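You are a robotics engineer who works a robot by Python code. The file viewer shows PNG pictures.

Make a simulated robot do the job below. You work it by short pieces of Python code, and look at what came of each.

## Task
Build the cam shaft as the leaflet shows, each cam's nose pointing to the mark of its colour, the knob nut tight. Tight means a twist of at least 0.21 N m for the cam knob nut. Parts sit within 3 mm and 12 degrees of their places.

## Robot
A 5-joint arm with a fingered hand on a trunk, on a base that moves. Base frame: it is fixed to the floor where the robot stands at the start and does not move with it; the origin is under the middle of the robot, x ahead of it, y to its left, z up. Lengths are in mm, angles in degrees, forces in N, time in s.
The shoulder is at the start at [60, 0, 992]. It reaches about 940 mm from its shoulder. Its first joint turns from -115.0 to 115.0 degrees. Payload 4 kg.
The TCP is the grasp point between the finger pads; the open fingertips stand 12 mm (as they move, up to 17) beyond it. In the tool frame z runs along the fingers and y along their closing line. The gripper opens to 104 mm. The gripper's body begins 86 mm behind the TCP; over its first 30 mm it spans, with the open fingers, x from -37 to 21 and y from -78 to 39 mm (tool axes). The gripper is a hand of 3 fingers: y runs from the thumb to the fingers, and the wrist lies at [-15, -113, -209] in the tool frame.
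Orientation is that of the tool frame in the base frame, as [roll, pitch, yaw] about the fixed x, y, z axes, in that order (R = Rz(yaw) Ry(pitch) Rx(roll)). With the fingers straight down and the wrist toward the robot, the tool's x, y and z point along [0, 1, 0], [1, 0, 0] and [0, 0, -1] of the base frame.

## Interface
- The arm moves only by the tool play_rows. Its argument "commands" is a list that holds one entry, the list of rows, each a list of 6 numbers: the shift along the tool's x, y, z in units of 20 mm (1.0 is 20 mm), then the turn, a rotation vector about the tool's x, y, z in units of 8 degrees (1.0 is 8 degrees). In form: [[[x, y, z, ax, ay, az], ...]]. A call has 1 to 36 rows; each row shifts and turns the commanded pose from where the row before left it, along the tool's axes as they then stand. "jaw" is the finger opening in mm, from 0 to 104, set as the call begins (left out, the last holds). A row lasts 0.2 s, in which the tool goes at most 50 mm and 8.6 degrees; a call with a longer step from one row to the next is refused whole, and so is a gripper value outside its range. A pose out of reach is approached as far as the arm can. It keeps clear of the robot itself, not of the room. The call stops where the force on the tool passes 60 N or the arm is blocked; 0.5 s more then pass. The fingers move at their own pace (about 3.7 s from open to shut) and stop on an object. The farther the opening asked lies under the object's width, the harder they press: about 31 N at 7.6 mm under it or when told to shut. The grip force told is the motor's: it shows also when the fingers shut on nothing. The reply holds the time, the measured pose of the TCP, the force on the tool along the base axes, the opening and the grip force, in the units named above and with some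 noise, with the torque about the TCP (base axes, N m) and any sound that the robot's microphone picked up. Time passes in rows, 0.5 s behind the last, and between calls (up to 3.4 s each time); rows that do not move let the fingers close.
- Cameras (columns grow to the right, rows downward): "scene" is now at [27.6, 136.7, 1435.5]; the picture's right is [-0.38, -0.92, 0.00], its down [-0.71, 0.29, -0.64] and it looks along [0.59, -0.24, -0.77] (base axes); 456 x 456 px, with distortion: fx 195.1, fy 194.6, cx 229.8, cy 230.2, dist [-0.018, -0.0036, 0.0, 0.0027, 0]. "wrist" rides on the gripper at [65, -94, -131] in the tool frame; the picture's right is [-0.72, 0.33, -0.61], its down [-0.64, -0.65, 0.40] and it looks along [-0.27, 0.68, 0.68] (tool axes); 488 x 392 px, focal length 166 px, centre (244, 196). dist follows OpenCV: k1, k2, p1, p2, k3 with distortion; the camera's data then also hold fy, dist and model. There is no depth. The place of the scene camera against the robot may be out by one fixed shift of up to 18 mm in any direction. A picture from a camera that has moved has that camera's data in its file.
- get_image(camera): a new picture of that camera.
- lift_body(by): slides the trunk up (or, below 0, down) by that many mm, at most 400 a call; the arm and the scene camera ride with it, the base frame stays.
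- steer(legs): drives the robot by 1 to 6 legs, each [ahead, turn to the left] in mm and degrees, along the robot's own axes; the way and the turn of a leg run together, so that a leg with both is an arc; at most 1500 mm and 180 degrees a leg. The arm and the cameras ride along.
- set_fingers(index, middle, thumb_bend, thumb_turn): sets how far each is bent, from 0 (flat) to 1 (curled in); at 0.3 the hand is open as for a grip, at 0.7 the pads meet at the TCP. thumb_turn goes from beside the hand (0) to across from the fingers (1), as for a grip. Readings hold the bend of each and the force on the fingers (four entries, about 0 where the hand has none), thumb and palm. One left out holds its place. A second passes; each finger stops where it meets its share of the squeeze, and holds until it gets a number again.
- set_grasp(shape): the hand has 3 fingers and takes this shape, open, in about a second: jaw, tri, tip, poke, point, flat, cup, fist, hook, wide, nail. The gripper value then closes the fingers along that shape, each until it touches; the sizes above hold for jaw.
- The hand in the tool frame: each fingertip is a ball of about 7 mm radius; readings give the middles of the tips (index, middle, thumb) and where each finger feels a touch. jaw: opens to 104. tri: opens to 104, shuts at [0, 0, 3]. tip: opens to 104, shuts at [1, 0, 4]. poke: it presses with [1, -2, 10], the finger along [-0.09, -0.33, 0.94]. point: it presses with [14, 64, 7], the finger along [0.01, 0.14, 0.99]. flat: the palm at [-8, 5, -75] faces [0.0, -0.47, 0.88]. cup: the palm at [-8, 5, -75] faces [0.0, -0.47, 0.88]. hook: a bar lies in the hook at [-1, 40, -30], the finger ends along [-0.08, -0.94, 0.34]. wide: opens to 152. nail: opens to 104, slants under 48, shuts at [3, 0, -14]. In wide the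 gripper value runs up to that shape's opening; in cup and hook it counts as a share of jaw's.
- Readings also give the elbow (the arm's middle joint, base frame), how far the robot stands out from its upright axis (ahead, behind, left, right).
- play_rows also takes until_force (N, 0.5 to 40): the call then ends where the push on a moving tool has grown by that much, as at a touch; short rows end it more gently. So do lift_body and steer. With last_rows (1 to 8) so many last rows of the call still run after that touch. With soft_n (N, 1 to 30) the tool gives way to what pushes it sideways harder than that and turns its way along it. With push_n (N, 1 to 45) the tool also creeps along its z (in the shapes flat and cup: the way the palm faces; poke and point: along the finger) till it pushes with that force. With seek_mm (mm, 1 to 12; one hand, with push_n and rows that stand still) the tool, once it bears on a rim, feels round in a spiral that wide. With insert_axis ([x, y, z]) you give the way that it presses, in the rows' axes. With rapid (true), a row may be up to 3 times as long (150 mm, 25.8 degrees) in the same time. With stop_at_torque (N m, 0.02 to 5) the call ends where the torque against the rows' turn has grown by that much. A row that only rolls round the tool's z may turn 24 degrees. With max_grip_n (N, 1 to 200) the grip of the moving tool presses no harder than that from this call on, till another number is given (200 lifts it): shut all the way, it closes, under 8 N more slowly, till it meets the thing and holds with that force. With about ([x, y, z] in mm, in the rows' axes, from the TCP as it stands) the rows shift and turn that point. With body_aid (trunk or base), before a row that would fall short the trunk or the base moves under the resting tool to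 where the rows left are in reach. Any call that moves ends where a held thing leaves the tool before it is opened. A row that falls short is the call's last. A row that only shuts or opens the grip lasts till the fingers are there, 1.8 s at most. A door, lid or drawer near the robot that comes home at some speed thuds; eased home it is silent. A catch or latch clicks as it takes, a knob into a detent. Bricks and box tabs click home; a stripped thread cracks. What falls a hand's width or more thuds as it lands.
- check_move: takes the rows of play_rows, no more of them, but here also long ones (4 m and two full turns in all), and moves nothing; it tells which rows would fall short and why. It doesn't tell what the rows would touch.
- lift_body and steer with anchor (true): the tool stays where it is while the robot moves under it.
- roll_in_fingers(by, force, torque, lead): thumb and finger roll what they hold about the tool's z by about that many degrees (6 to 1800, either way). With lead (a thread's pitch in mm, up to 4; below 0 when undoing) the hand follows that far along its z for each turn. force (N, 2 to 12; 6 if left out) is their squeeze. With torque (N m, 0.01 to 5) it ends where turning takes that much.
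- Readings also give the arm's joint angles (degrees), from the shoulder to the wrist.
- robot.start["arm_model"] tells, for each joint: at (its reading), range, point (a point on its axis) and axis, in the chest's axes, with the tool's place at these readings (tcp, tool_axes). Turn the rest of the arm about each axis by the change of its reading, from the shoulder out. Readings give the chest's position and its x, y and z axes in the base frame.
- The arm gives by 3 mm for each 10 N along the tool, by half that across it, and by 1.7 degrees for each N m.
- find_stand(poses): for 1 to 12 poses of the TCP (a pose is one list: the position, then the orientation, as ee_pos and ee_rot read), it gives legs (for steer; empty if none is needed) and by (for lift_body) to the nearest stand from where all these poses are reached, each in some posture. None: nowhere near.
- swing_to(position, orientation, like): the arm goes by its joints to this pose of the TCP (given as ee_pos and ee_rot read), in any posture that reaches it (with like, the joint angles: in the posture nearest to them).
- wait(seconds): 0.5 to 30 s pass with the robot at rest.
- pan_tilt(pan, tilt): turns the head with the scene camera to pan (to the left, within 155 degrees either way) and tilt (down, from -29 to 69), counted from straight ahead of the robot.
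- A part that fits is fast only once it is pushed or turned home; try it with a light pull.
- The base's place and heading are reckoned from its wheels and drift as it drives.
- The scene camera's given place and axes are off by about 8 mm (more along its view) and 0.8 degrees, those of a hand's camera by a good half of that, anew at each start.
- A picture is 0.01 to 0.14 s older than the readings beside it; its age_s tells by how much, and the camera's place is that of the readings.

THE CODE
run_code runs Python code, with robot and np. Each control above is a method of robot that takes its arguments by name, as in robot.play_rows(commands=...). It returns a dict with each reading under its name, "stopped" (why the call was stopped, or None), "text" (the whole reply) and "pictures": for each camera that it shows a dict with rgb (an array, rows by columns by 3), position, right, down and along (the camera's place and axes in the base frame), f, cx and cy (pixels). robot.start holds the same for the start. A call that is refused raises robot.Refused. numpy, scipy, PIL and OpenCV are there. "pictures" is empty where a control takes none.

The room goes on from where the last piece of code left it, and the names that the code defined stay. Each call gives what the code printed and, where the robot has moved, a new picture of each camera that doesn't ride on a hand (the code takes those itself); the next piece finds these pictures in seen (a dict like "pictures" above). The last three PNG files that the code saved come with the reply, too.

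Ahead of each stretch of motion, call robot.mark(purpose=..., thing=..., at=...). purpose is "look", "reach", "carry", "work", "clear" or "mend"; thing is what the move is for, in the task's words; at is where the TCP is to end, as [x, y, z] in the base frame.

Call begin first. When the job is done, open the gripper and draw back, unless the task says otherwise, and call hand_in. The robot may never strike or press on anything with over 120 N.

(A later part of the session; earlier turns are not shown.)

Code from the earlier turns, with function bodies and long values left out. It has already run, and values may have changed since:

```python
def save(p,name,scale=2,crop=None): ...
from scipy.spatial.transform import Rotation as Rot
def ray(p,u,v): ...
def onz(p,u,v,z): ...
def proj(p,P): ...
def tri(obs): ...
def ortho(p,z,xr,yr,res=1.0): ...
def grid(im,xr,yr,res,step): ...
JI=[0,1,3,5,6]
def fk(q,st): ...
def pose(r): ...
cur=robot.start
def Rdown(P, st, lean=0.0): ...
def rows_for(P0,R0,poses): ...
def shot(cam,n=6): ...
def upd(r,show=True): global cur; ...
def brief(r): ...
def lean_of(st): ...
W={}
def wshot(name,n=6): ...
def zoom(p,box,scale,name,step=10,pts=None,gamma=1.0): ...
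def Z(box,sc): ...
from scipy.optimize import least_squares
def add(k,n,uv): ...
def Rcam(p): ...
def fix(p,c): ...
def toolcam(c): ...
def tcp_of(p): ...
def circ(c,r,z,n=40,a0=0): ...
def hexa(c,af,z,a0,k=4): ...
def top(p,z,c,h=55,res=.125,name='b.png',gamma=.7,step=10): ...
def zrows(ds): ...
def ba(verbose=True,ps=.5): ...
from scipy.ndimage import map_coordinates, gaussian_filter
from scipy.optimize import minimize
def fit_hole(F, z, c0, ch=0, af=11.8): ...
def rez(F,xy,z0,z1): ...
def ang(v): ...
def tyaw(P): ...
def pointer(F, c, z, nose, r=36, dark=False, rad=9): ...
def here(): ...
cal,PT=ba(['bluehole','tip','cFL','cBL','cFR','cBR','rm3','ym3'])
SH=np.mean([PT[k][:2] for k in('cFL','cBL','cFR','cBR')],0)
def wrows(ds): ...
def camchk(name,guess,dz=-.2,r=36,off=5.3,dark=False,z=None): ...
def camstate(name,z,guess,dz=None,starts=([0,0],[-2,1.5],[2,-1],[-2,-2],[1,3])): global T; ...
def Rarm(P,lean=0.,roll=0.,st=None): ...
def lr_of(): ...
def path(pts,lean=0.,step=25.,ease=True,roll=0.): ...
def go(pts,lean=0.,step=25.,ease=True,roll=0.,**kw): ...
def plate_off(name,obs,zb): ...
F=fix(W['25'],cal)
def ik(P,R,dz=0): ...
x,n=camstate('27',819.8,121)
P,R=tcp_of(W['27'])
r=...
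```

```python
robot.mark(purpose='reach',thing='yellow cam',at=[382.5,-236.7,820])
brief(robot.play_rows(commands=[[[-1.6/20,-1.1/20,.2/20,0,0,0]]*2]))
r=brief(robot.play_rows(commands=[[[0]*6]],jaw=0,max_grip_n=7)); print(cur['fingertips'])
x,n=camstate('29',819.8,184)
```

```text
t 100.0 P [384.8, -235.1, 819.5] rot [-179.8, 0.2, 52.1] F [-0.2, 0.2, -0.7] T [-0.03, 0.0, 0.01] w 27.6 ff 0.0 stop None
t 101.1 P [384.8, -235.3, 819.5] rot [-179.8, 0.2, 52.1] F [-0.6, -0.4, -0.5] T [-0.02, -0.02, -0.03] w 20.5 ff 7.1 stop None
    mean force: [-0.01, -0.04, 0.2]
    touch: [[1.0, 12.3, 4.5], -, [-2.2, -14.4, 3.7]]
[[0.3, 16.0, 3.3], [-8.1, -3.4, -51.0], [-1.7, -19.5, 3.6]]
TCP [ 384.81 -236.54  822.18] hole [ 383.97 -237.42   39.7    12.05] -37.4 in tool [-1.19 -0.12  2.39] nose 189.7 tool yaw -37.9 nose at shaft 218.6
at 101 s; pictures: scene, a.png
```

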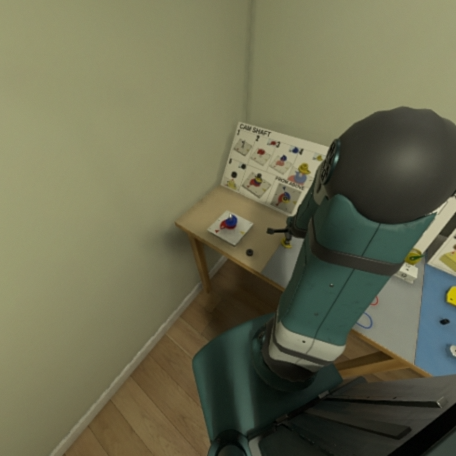

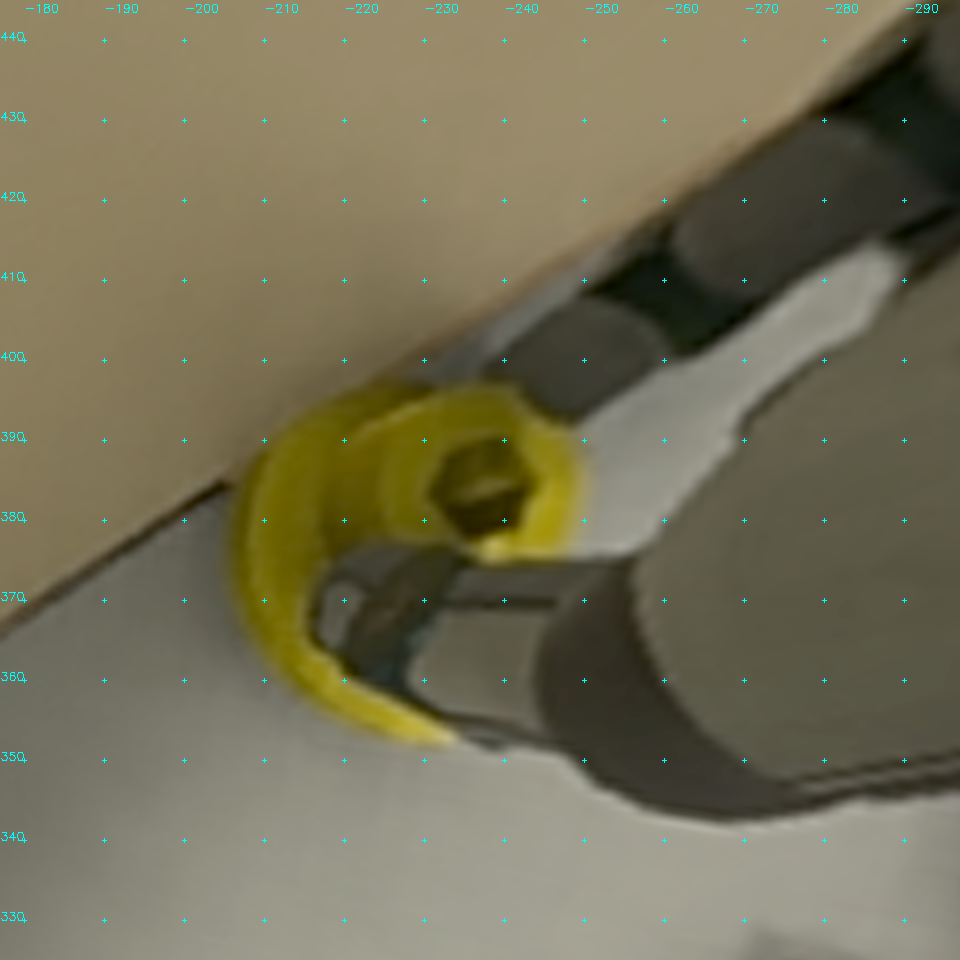

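```python
R=Rarm(SH,0,3); tg=np.r_[533.2,-59.1,898]-R@[-.4,-1.3,18.5]
robot.mark(purpose='carry',thing='yellow cam',at=[534,-59,874])
go([[398,-222,865],[470,-135,915],tg],0,step=32,roll=3); print(cur['fingertips'])
x,n=camstate('30',0,214,dz=-.7); zoom(W['30'],(130,170,290,330),7,'b.png')
```

```text
t 104.1 P [533.2, -60.0, 916.3] rot [-179.9, -1.7, 78.4] F [-0.3, 0.3, -0.1] T [0.0, 0.01, 0.01] w 18.5 ff 7.2 stop None
    touch: [[1.0, 11.7, 3.5], -, [-2.1, -13.0, 2.9]]
[[0.3, 16.0, 3.3], [-7.9, -2.7, -58.9], [0.6, -19.4, 2.6]]
TCP [532.39 -60.63 916.51] hole [531.21 -60.57   2.28  11.62] -45.7 in tool [-0.2  -1.17  0.69] nose 212.3 tool yaw -11.6 nose at shaft 214.9
at 104 s; pictures: scene, a.png, b.png
```

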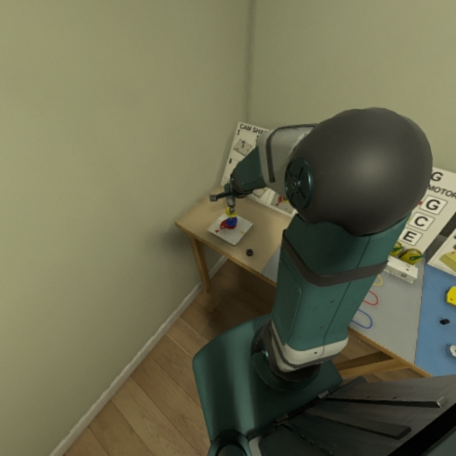

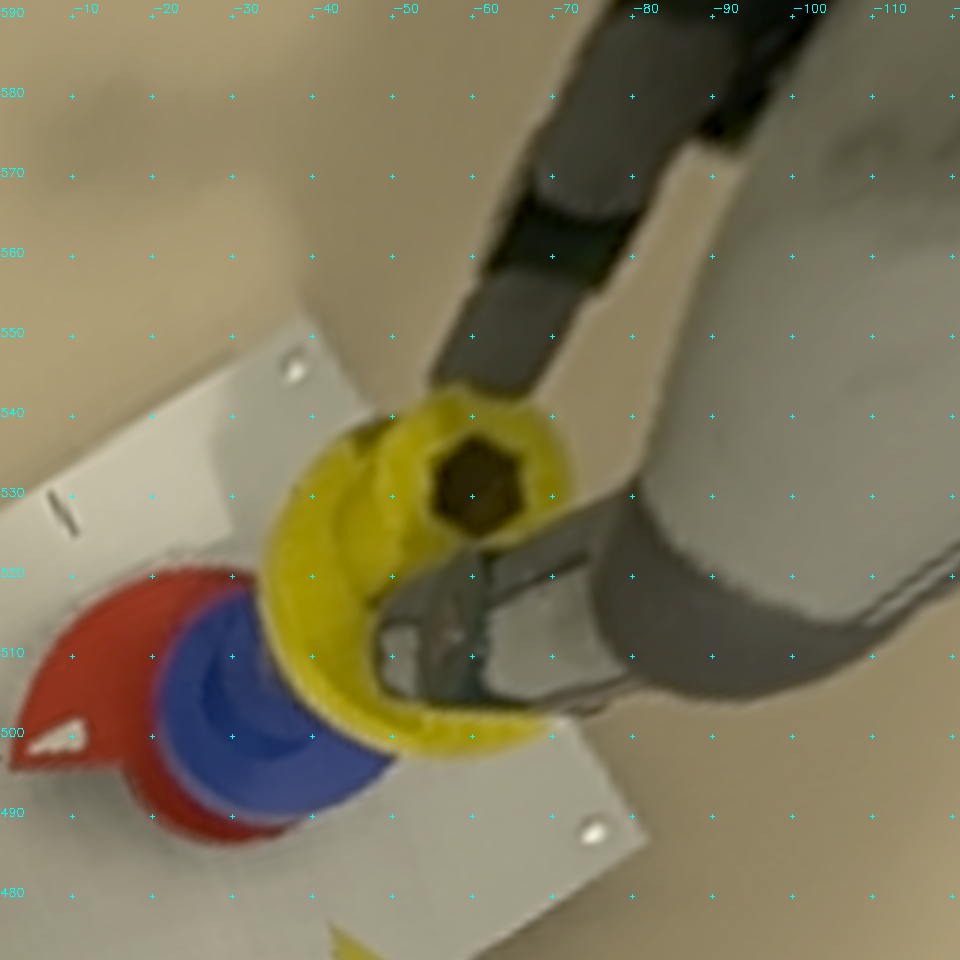

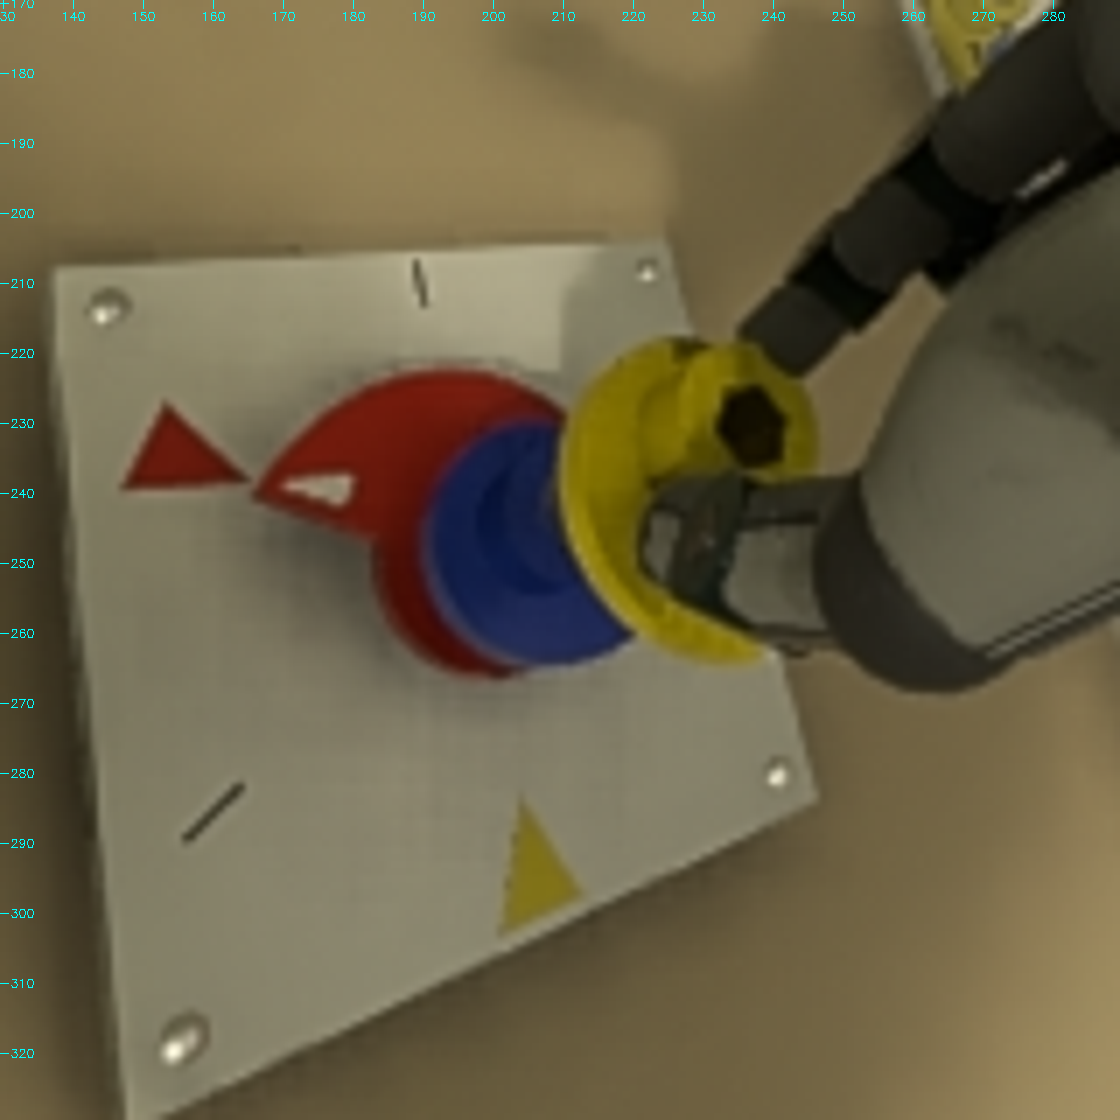

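```python
d=plate_off('30',{'cFL':(53,267),'sFL':(109,307),'rm1':(166,400),'rm2':(119,491),'rm3':(254,481),'tF':(214,813),'sFR':(184,1039),'ym1':(498,936),'ym2':(584,897),'ym3':(521,796),'cBR':(819,800),'sBR':(777,774),'cBL':(667,239),'sBL':(648,270),'tL':(420,283)},Z((130,170),7))
P,R=tcp_of(W['30']); bore=x[:2]+d[:2]+R[:2,2]*12; e=np.array([533.2,-59.1])-bore; print(d,bore,e)
if np.linalg.norm(e)<3:
    r=brief(robot.play_rows(commands=[wrows([[e[0]/2,e[1]/2,-2.5]]*2+[[0,0,-2.2]]*8+[[0,0,-1.8]]*5+[[0,0,-3]]*2+[[0,0,-1.5]]+[[0,0,-.8]]*9)],until_force=3.5))
    p=wshot('31'); print(tcp_of(p)[0]); F=fix(p,cal); T=top(F,861.5,SH.round(),h=75,res=.15,name='a.png')
```

```text
[ 0.71  0.76 -0.34] [532.01 -59.47] [1.19 0.37]
t 109.6 P [533.4, -61.3, 875.0] rot [179.9, -1.8, 78.5] F [0.1, -1.0, 1.1] T [-0.02, -0.01, 0.01] w 17.9 ff 6.7 stop stopped in row 25: the force on the tool changed by as much as was asked; the commanded pose now lies on the row's line, as far along as the tool got
    touch: [[0.5, 11.6, 3.5], -, [-1.5, -13.6, 2.4]]
[533.64 -60.79 876.04]
at 110 s; pictures: scene, a.png
```

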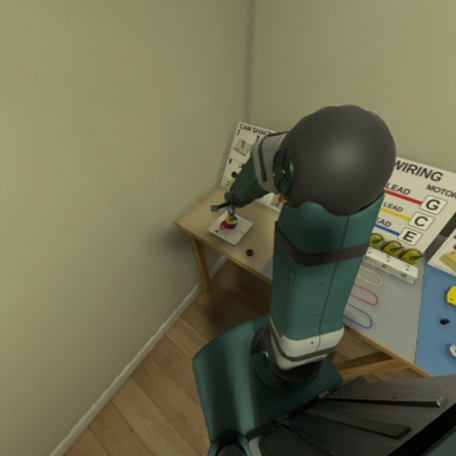

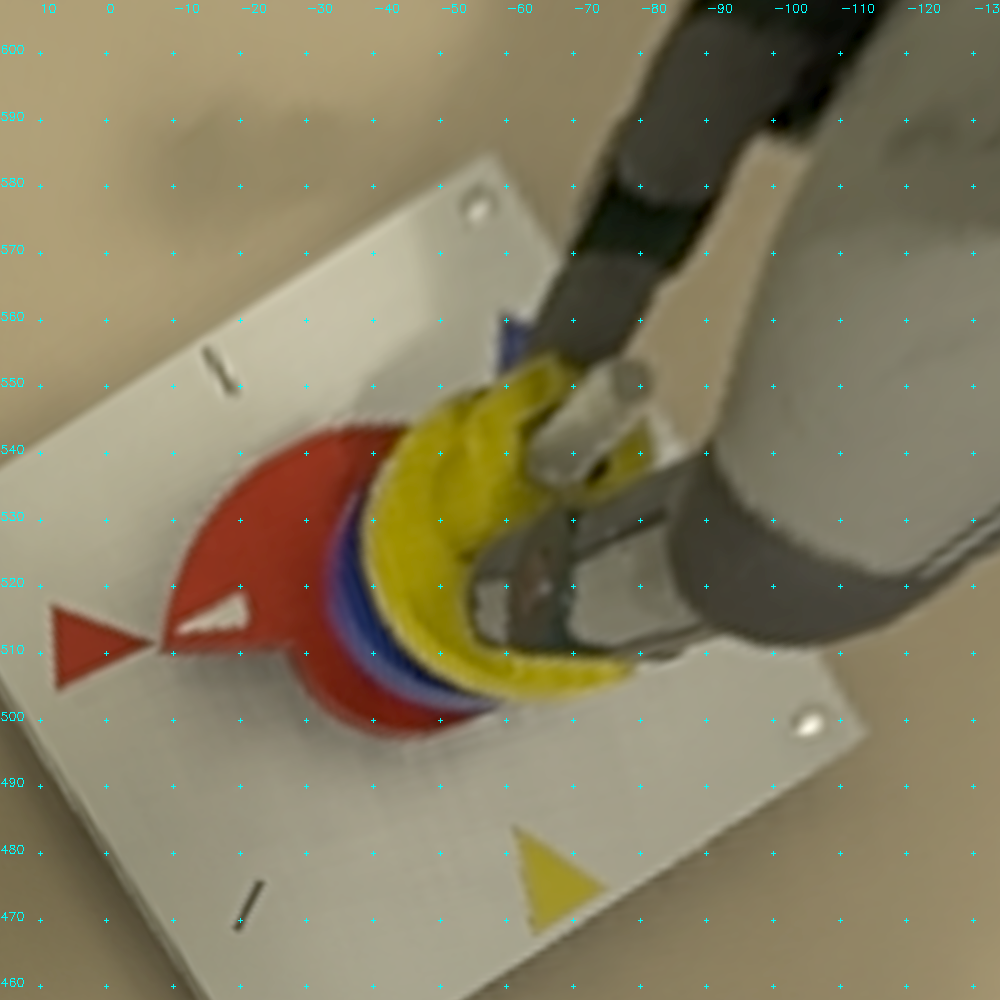

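```python
robot.mark(purpose='clear',thing='yellow cam',at=[470,-72,905])
brief(robot.play_rows(commands=[[[0]*6]],jaw=44))
go([[533,-62,903],[505,-67,912],[470,-72,905]],0,step=22)
p=wshot('32'); save(p,'w.png',2.5); F=fix(p,cal); T=top(F,861.7,SH.round(),h=75,res=.15,name='a.png')
def eul(R): return Rot.from_matrix(R).as_euler('xyz',degrees=True).tolist()
print(robot.find_stand(poses=[list(P)+eul(Rarm(P)) for P in([390,-80,815],[390,-80,840],[533,-59,915],[533,-59,885])])['text'])
```

```text
t 110.9 P [533.4, -61.3, 874.5] rot [180.0, -1.8, 78.5] F [-0.2, 0.0, 0.2] T [0.0, 0.02, 0.0] w 42.2 ff 0.0 stop None
    mean force: [-0.03, 0.2, 0.3]
t 112.7 P [470.2, -70.3, 903.1] rot [179.7, -0.1, 77.7] F [-0.6, -0.6, -0.2] T [-0.03, -0.03, 0.01] w 42.2 ff 0.0 stop None
legs: []
by: 300.0
at 113 s; pictures: scene, w.png, a.png
```

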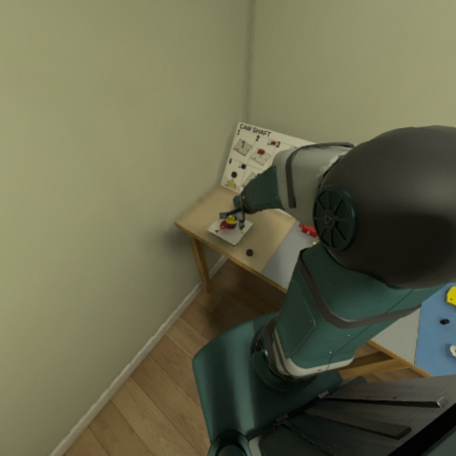

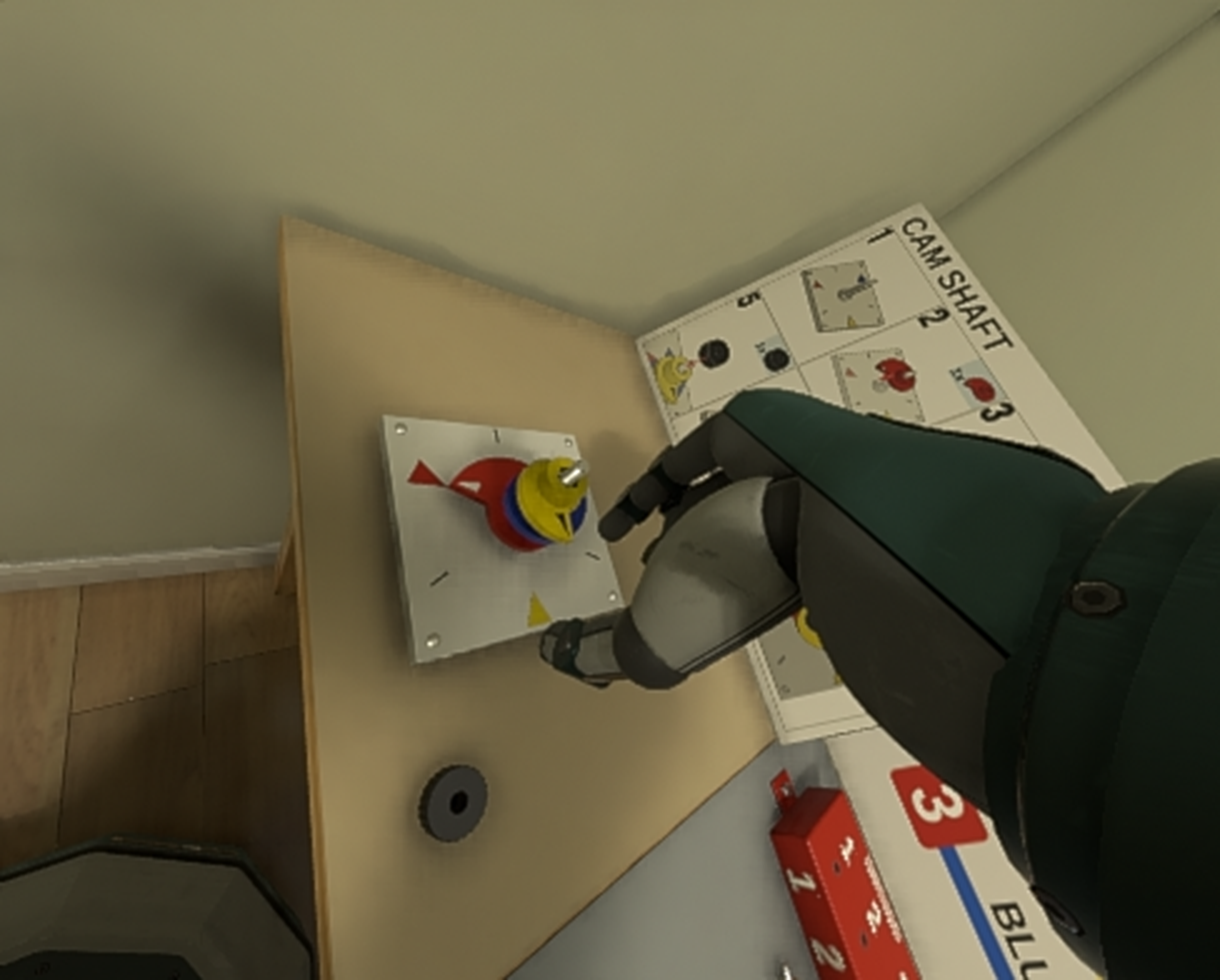

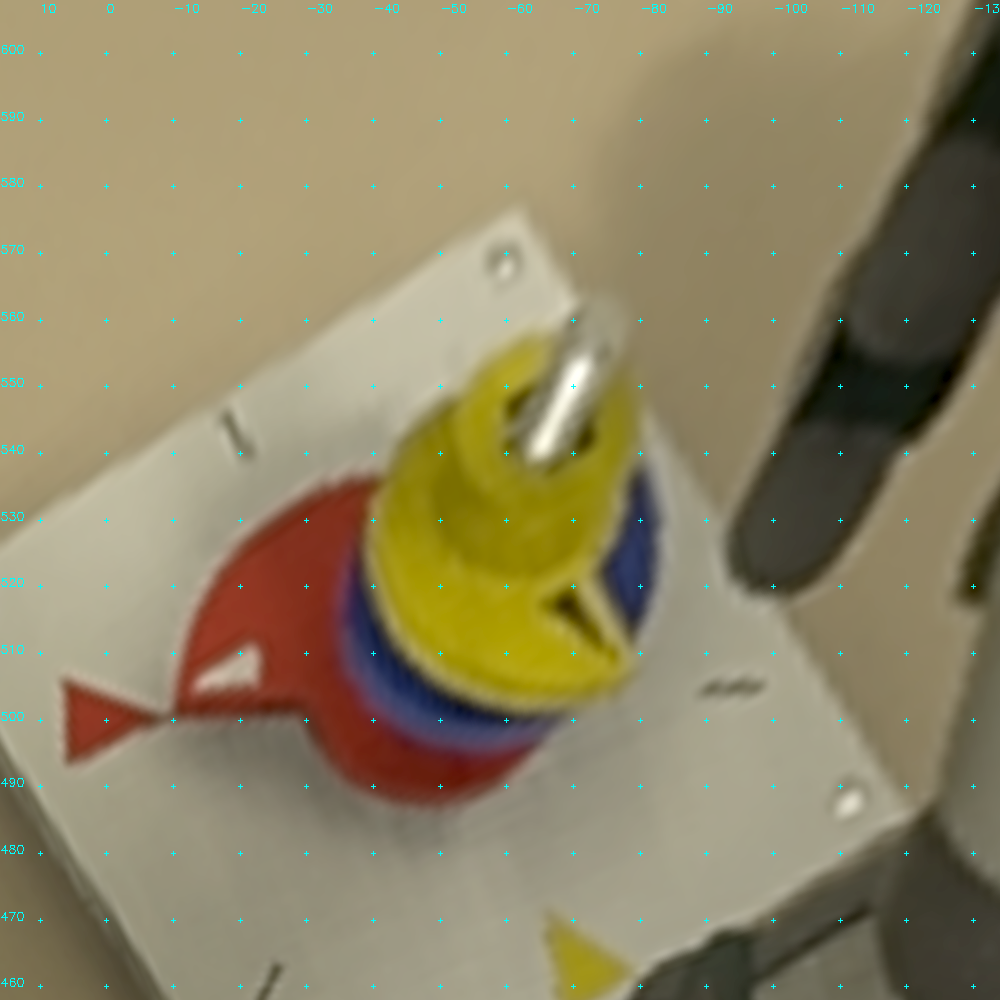

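```python
robot.mark(purpose='reach',thing='knob nut',at=[390,-80,815])
brief(robot.lift_body(by=260,anchor=True)); print(cur['chest position'],cur['joint angles'])
p=wshot('33')
def fit_circle(F,z,c0,r0,sign=1,arc=None,w=.6):
    img=F['rgb'].astype(float).mean(2); a=np.radians(np.arange(0,360,6) if arc is None else arc)
    def e(x,off):
        uv=proj(F,np.stack([x[0]+(x[2]+off)*np.cos(a),x[1]+(x[2]+off)*np.sin(a),np.full(len(a),z)],1)); return map_coordinates(img,[uv[:,1],uv[:,0]],order=3,mode='nearest')
    x0=np.array([c0[0],c0[1],r0]); b=minimize(lambda x:sign*np.mean(e(x,-w)-e(x,w)),x0,method='Nelder-Mead',options={'initial_simplex':x0+np.r_[[[0,0,0]],np.diag([.8,.8,.4])],'xatol':.01,'fatol':.01})
    return b.x,b.fun
for z in(814,816,818,820):
    print(z,[fit_circle(fix(W[n],cal),z,(390,-80),4.2)[0] for n in('25','32','33','1')],fit_circle(fix(W['33'],cal),z,(390,-80),14)[0])
F=fix(W['26'],cal); zoom(F,(0,205,60,280),12,'a.png',gamma=.5,pts=proj(F,np.concatenate([circ((390,-80),14,816),circ((390,-80),14,802)])))
F=fix(W['1'],cal); zoom(F,(185,355,240,392),16,'b.png',gamma=.5,pts=proj(F,np.concatenate([circ((390,-80),14,816),circ((390,-80),14,802)])))
T=top(fix(p,cal),816,(390,-80),h=30,res=.08,name='c.png',gamma=.5)
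```

```text
t 117.0 P [471.1, -70.7, 902.3] rot [179.8, -0.1, 77.7] F [0.7, 0.2, -0.1] T [-0.01, -0.01, -0.01] w 42.2 ff 0.2 stop None
[0.6, 0.7, 1251.9] [11.9, 44.7, 0.0, 135.4, 0.0, -37.3, 0.4]
814 [array([388.94, -80.47,   4.17]), array([389.  , -81.31,   4.02]), array([389.17, -79.3 ,   4.03]), array([390.68, -80.34,   3.96])] [389.23 -77.3   14.36]
816 [array([389.37, -80.03,   4.13]), array([389.03, -80.51,   3.98]), array([389.21, -78.5 ,   3.99]), array([390.77, -78.95,   3.92])] [389.15 -79.54  12.26]
818 [array([389.82, -79.6 ,   4.08]), array([389.05, -79.71,   3.94]), array([389.24, -77.7 ,   3.95]), array([390.87, -77.54,   3.89])] [390.38 -81.05  14.19]
820 [array([390.26, -79.16,   4.04]), array([389.08, -78.9 ,   3.91]), array([389.28, -76.89,   3.91]), array([390.97, -76.15,   3.87])] [390.4  -80.22  14.06]
at 117 s; pictures: scene, a.png, b.png, c.png
```

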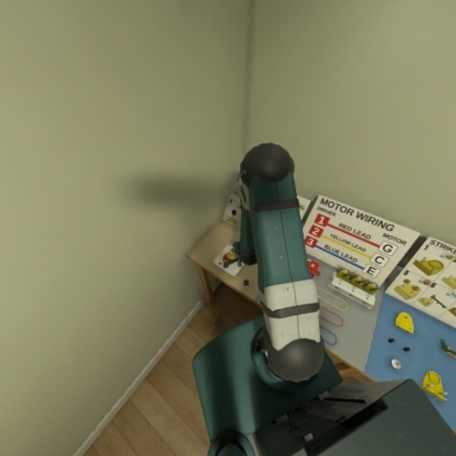

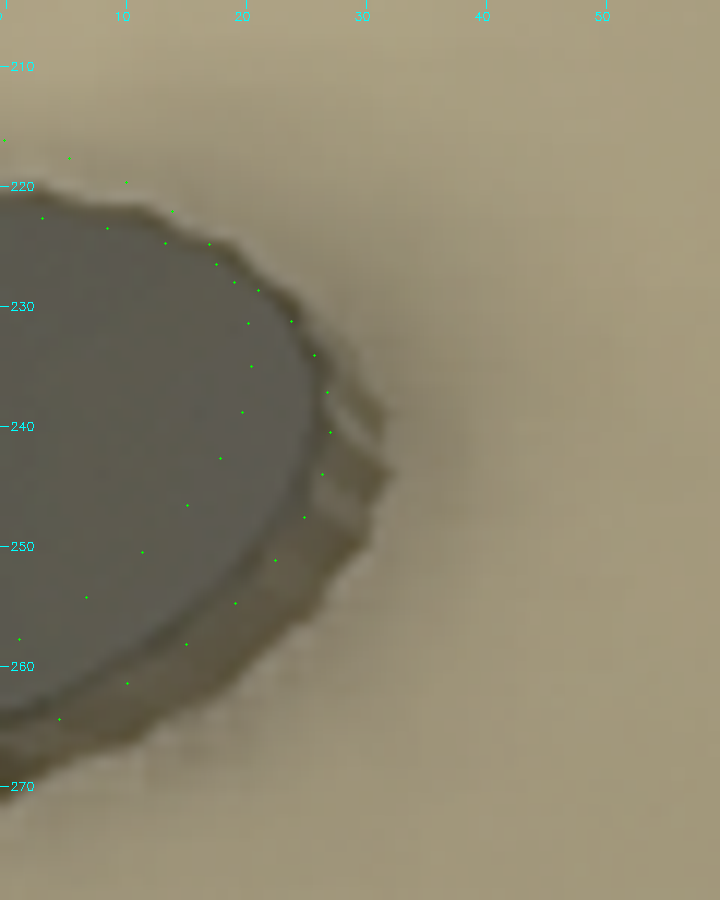

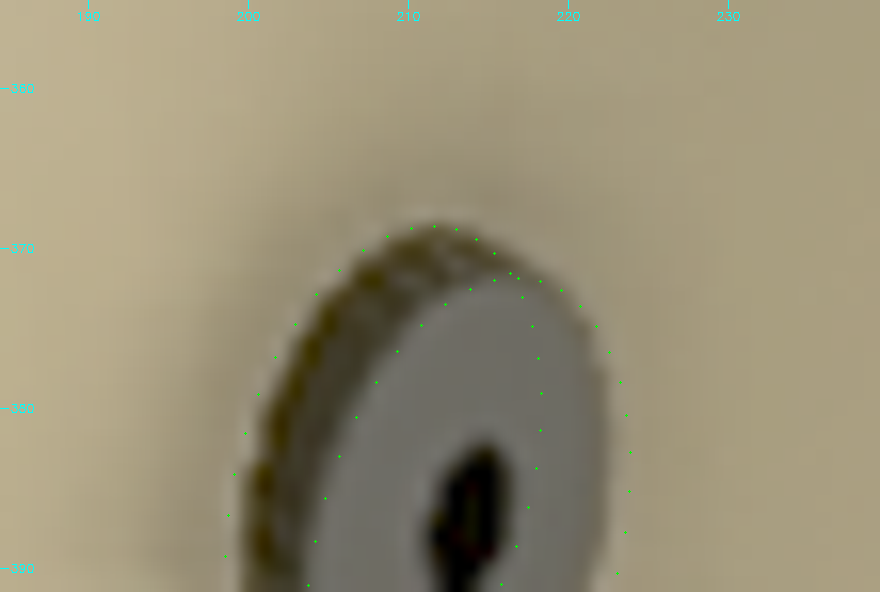

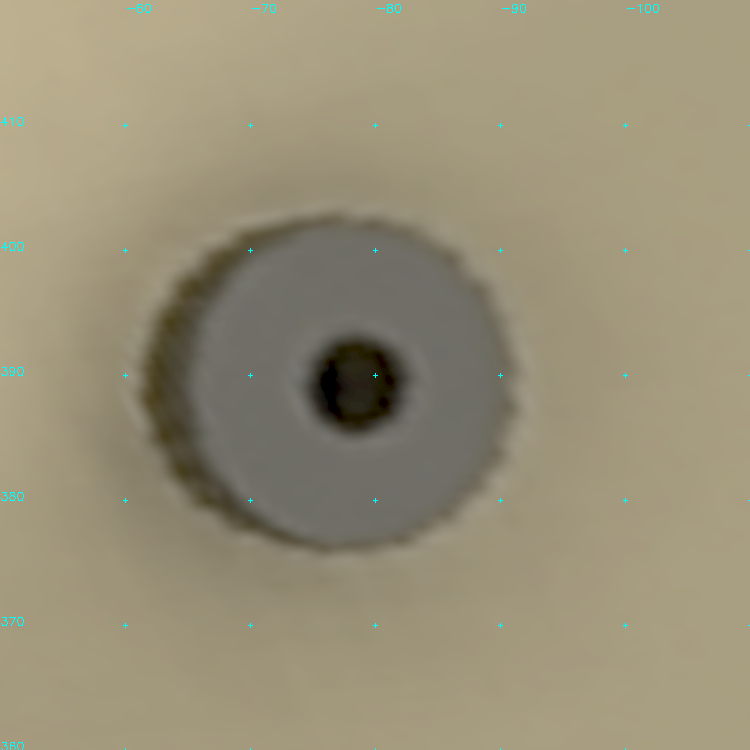

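```python
rows=path([[415,-77,862],[389.5,-79.5,833]],0,step=24)
c=robot.check_move(commands=[rows+zrows([19])]); print(c['text'])
def nutstate(name,z=None,dz=None):
    p=wshot(name); F=fix(p,cal); P,R=tcp_of(p)
    if dz is not None: z=P[2]+dz
    x,q=min((fit_circle(F,z,P[:2]+d,4) for d in([0,0],[-2,1.5],[2,-1],[-2,-2],[1,3])),key=lambda t:t[1])
    print('TCP',P,'hole',x,round(q,1),'in tool',R.T@(np.r_[x[:2],z]-P))
    global T; T=top(F,z,P[:2].round(),h=40,res=.1,name='a.png',gamma=.5); return x
if 'fall short' not in c['text'].split('\n')[0] or 'none' in c['text'].split('\n')[0].lower():
    brief(robot.play_rows(commands=[rows])); x=nutstate('34',815.7)
```

```text
every row is in reach
fingertips at the last pose, as now bent (base frame): [[416.0, -89.0, 811.0], [382.0, -88.0, 863.0], [360.0, -72.0, 812.0]]
t 118.9 P [389.6, -80.0, 833.3] rot [-179.7, 0.0, 73.7] F [0.7, 0.0, 0.2] T [0.03, -0.02, 0.04] w 42.2 ff 0.1 stop None
TCP [389.42 -79.72 835.06] hole [388.4  -79.33   4.06] -19.1 in tool [ 0.09 -1.05 19.36]
at 119 s; pictures: scene, a.png
```

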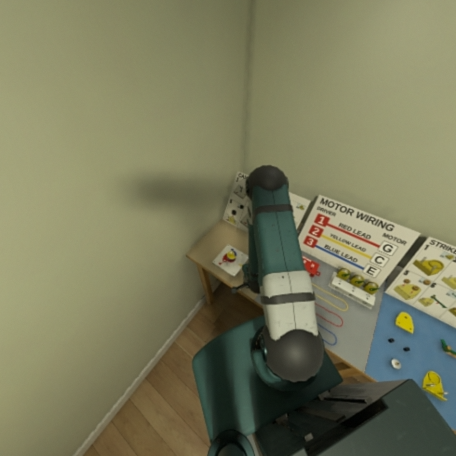

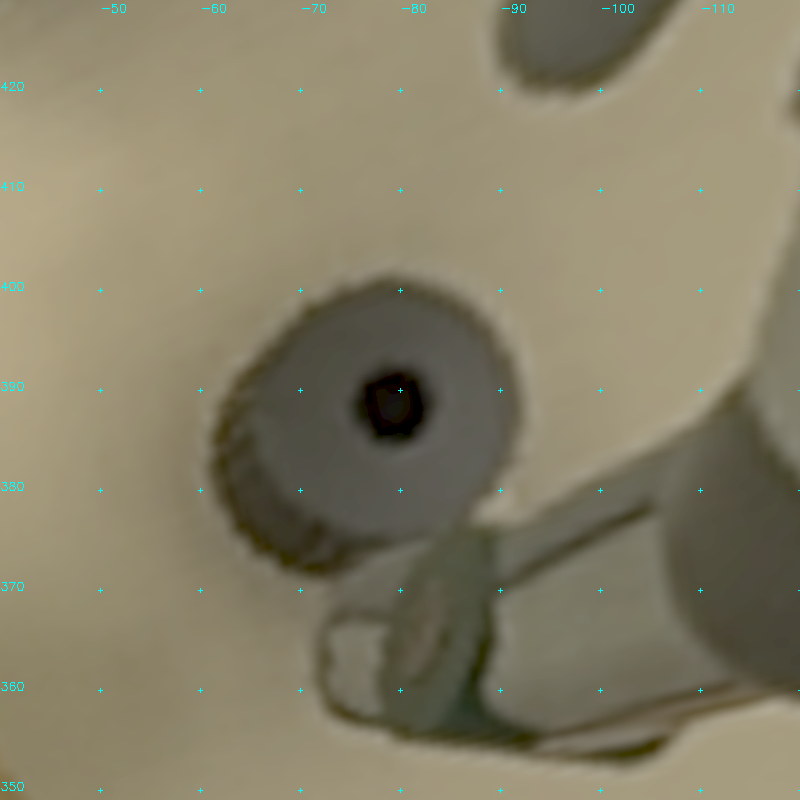

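```python
r=brief(robot.play_rows(commands=[[[0,-.5/20,5/20,0,0,0]]*2+zrows([4.5,2.7,1.4,.8])],until_force=3))
x=nutstate('35',815.7)
r=brief(robot.play_rows(commands=[[[0]*6]],jaw=0,max_grip_n=7)); print(cur['fingertips'])
x=nutstate('36',815.7); print(here()[0])
```

```text
t 120.4 P [387.8, -79.2, 813.6] rot [-179.7, 0.0, 73.8] F [-0.6, -0.3, 0.2] T [0.03, -0.01, 0.01] w 42.2 ff 0.1 stop None
TCP [387.52 -78.34 814.26] hole [387.76 -78.29   4.1 ] -15.7 in tool [ 0.12  0.21 -1.44]
t 121.9 P [387.8, -79.2, 813.6] rot [-179.7, 0.0, 73.8] F [0.0, -0.1, 0.7] T [-0.04, 0.0, -0.02] w 21.2 ff 7.5 stop None
    mean force: [0.23, -0.29, 0.03]
    touch: [[1.7, 11.5, 4.7], -, [-1.2, -15.8, 3.6]]
[[0.2, 15.7, 3.8], [-8.9, -3.2, -51.5], [-0.8, -21.4, 3.2]]
TCP [387.54 -78.36 814.15] hole [384.01 -77.28   4.14] -15.8 in tool [ 0.05 -3.7  -1.54]
[387.94 -78.67 814.4 ]
at 122 s; pictures: scene, a.png
```

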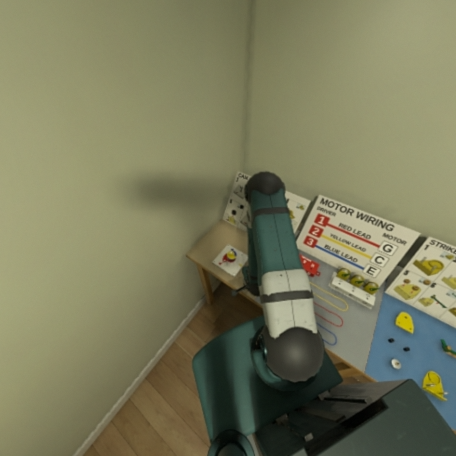

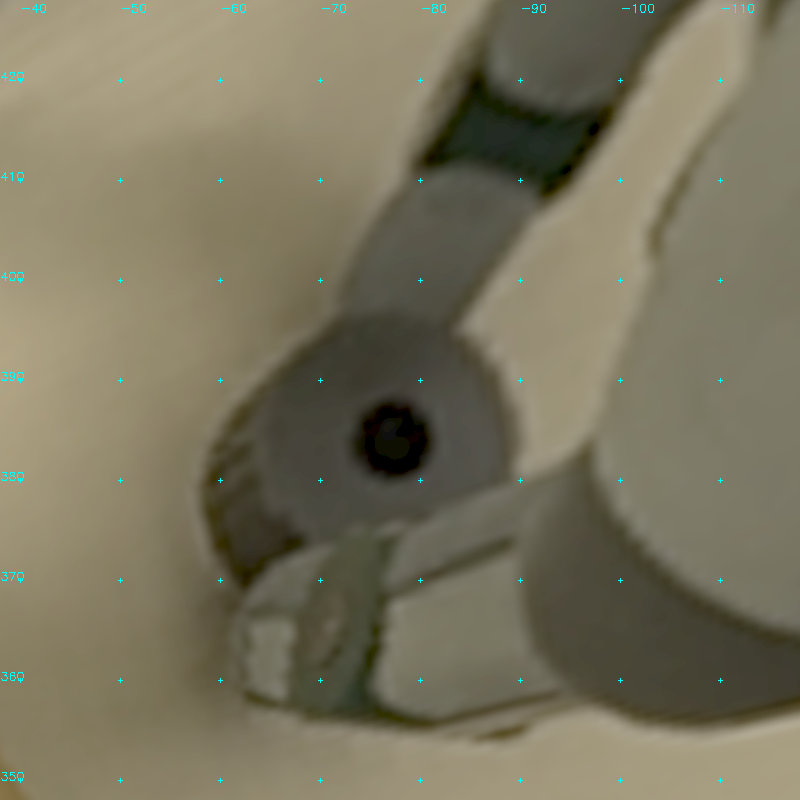

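```python
R=Rarm(SH); tg=np.r_[533.2,-59.1,897]-R@[-.3,-3,12.7]
robot.mark(purpose='carry',thing='knob nut',at=[536,-59,899])
go([[405,-76,855],[470,-67,906],tg],0,step=28); print(cur['fingertips'])
x=nutstate('37',dz=.8); zoom(W['37'],(130,170,290,340),7,'b.png')
```

```text
t 124.7 P [535.0, -61.3, 910.8] rot [179.7, 0.1, 81.0] F [-0.2, 0.5, -0.2] T [0.01, 0.02, -0.02] w 21.2 ff 7.0 stop None
    touch: [[0.9, 10.9, 4.4], -, [-0.4, -16.0, 2.9]]
[[0.2, 15.7, 3.8], [-9.3, -2.1, -59.1], [-0.8, -21.4, 3.2]]
TCP [535.65 -60.87 911.45] hole [532.41 -60.81   4.05] -15.8 in tool [-0.46 -3.19 -0.82]
at 125 s; pictures: scene, a.png, b.png
```

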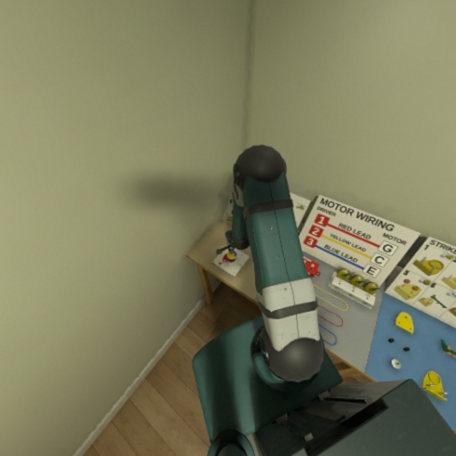

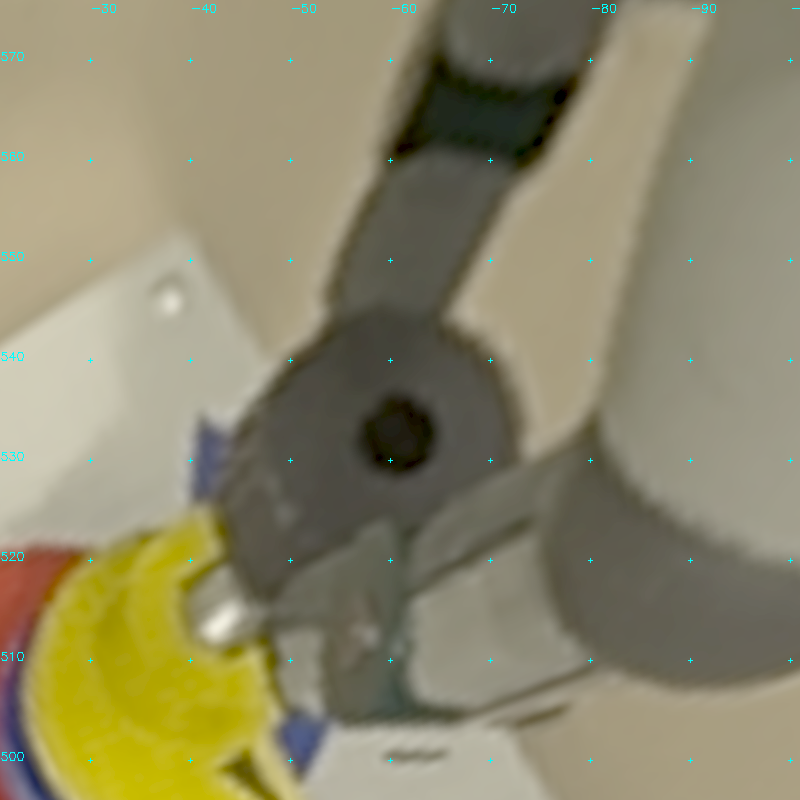

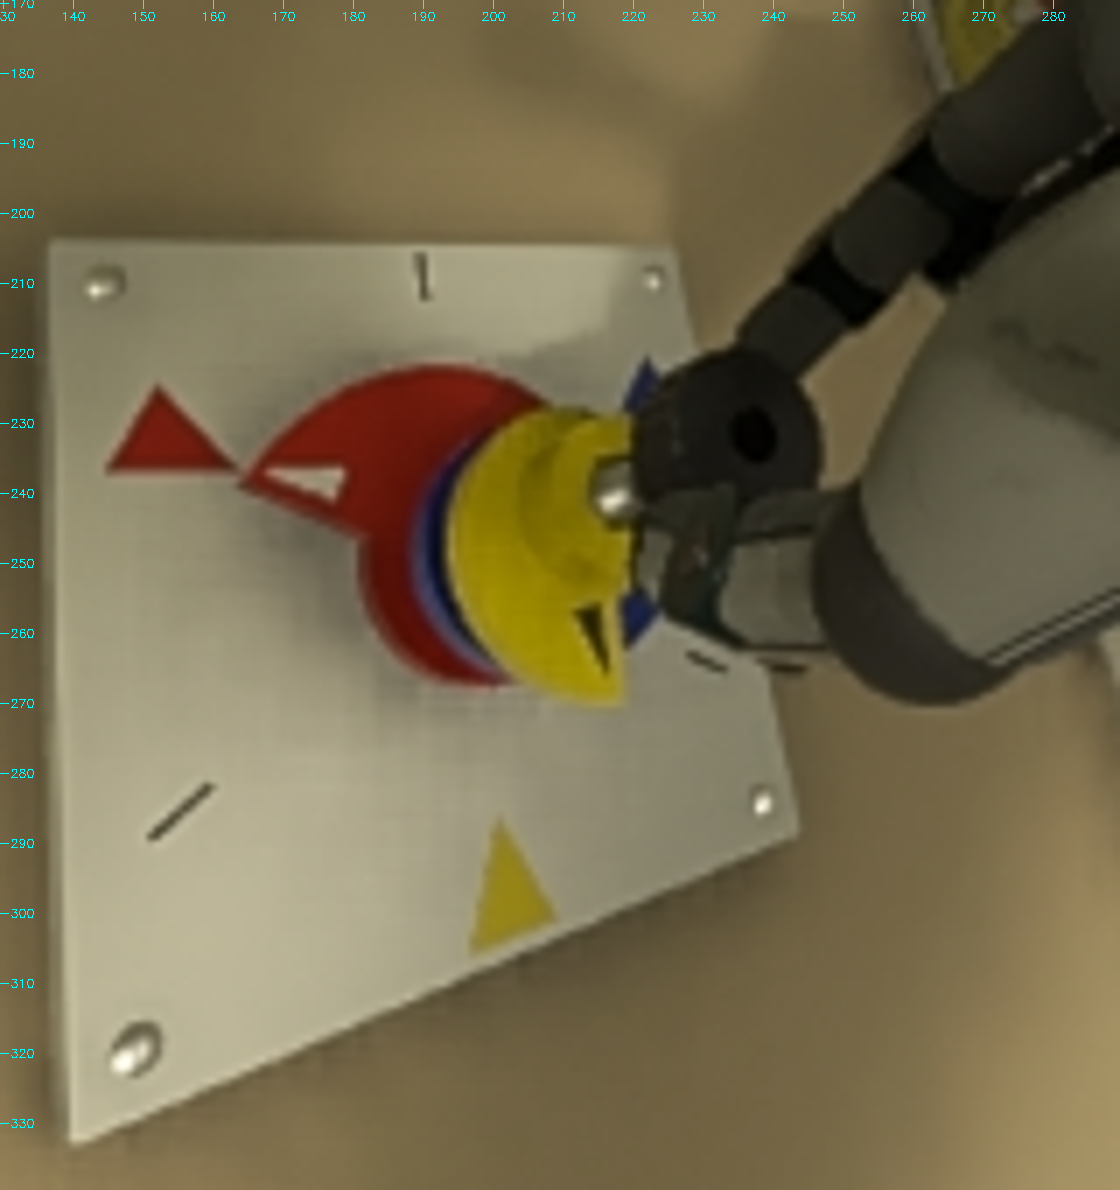

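```python
d=plate_off('37',{'cFL':(48,239),'sFL':(104,284),'rm1':(157,383),'rm2':(104,471),'rm3':(243,470),'tF':(181,812),'sFR':(137,1049),'ym1':(469,956),'ym2':(558,917),'ym3':(500,814),'cBR':(800,833),'sBR':(762,803),'cBL':(673,246),'sBL':(654,279),'tL':(423,277),'cFR':(71,1147)},Z((130,170),7))
F=fix(W['37'],cal); F['position']=F['position']+d; zt=tcp_of(W['37'])[0][2]+.8+d[2]; c=x[:2]+d[:2]
print(d,c,np.array([533.2,-59.1])-c)
S=np.array([533.2,-59.1])
zoom(F,(195,210,255,265),18,'a.png',gamma=.5,pts=proj(F,np.concatenate([circ(c,13.1,zt),circ(c,13.3,zt-13.5),circ(c,4,zt,16),circ(S,13,874),hexa(S,12,874,7)])))
```

```text
[ 0.75  0.67 -0.09] [533.16 -60.14] [0.04 1.04]
at 125 s; pictures: a.png
```

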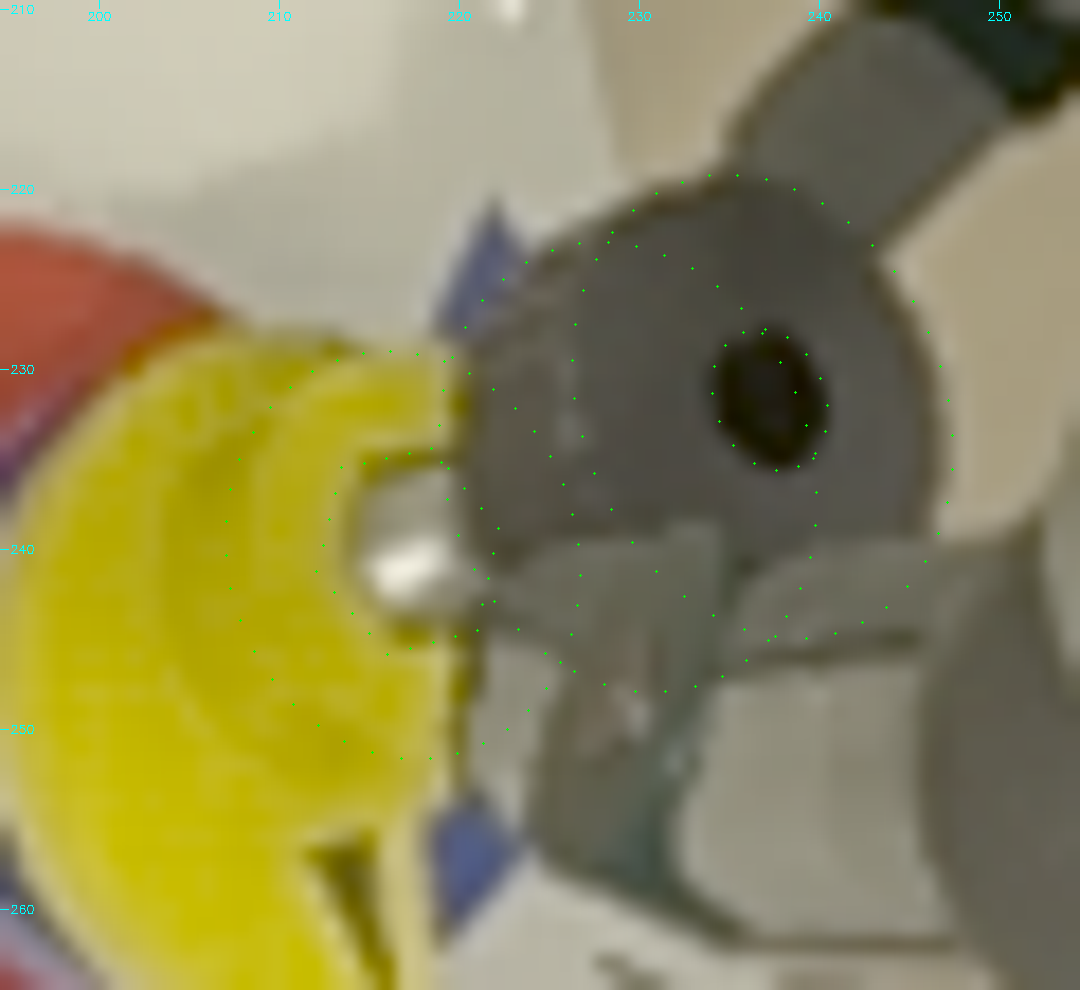

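```python
r=upd(robot.play_rows(commands=[wrows([[0.1,.4,-2.6]]*2+[[0,0,-1.2]]+[[0,0,-.7]]*26)],until_force=3))
x=nutstate('38',dz=.8); print(here()[0])
```

```text
time: 129.6
ee_pos: [535.4, -60.3, 892.5]
ee_rot: [179.7, 0.0, 81.1]
force: [-0.1, -0.7, 0.6]
ft_torque: [0.02, -0.02, 0.0]
grip_width: 18.1
finger_force: 7.0
shape: tip
bend: [0.61, 1.0, 0.61, 1.0]
finger forces: [7.1, 0.1, 0.0, 0.1, 7.3, 0.0]
fingertips: [[0.8, 15.9, 5.0], [-9.3, -2.1, -59.1], [-0.8, -21.4, 3.2]]
touch: [[0.4, 11.7, 5.3], -, [-0.9, -15.3, 3.0]]
joint angles: [8.9, 48.6, 0.0, 123.7, 0.0, -29.5, 0.0]
elbow: [336.5, -44.2, 1449.5]
joints allow a turn about the tool's z of: [0.0, 0.0]
trunk travel left (down, up): [-765.0, 225.0]
robot x, y, heading: [5.6, 0.3, -0.2]
stands out: [577.0, 286.0, 326.0, 326.0]
chest position: [0.3, 0.7, 1251.8]
chest axes: [[1.0, 0.0, 0.0001], [0.0, 1.0, 0.0], [-0.0001, 0.0, 1.0]]
head pan, tilt: [-22.5, 50.3]
stopped in row 22: the force on the tool changed by as much as was asked; the commanded pose now lies on the row's line, as far along as the tool got
TCP [534.66 -59.16 893.77] hole [533.52 -61.03   1.89] -14.7 in tool [-2.02 -0.84 -0.8 ]
[535.21 -59.12 893.31]
at 130 s; pictures: scene, a.png
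```

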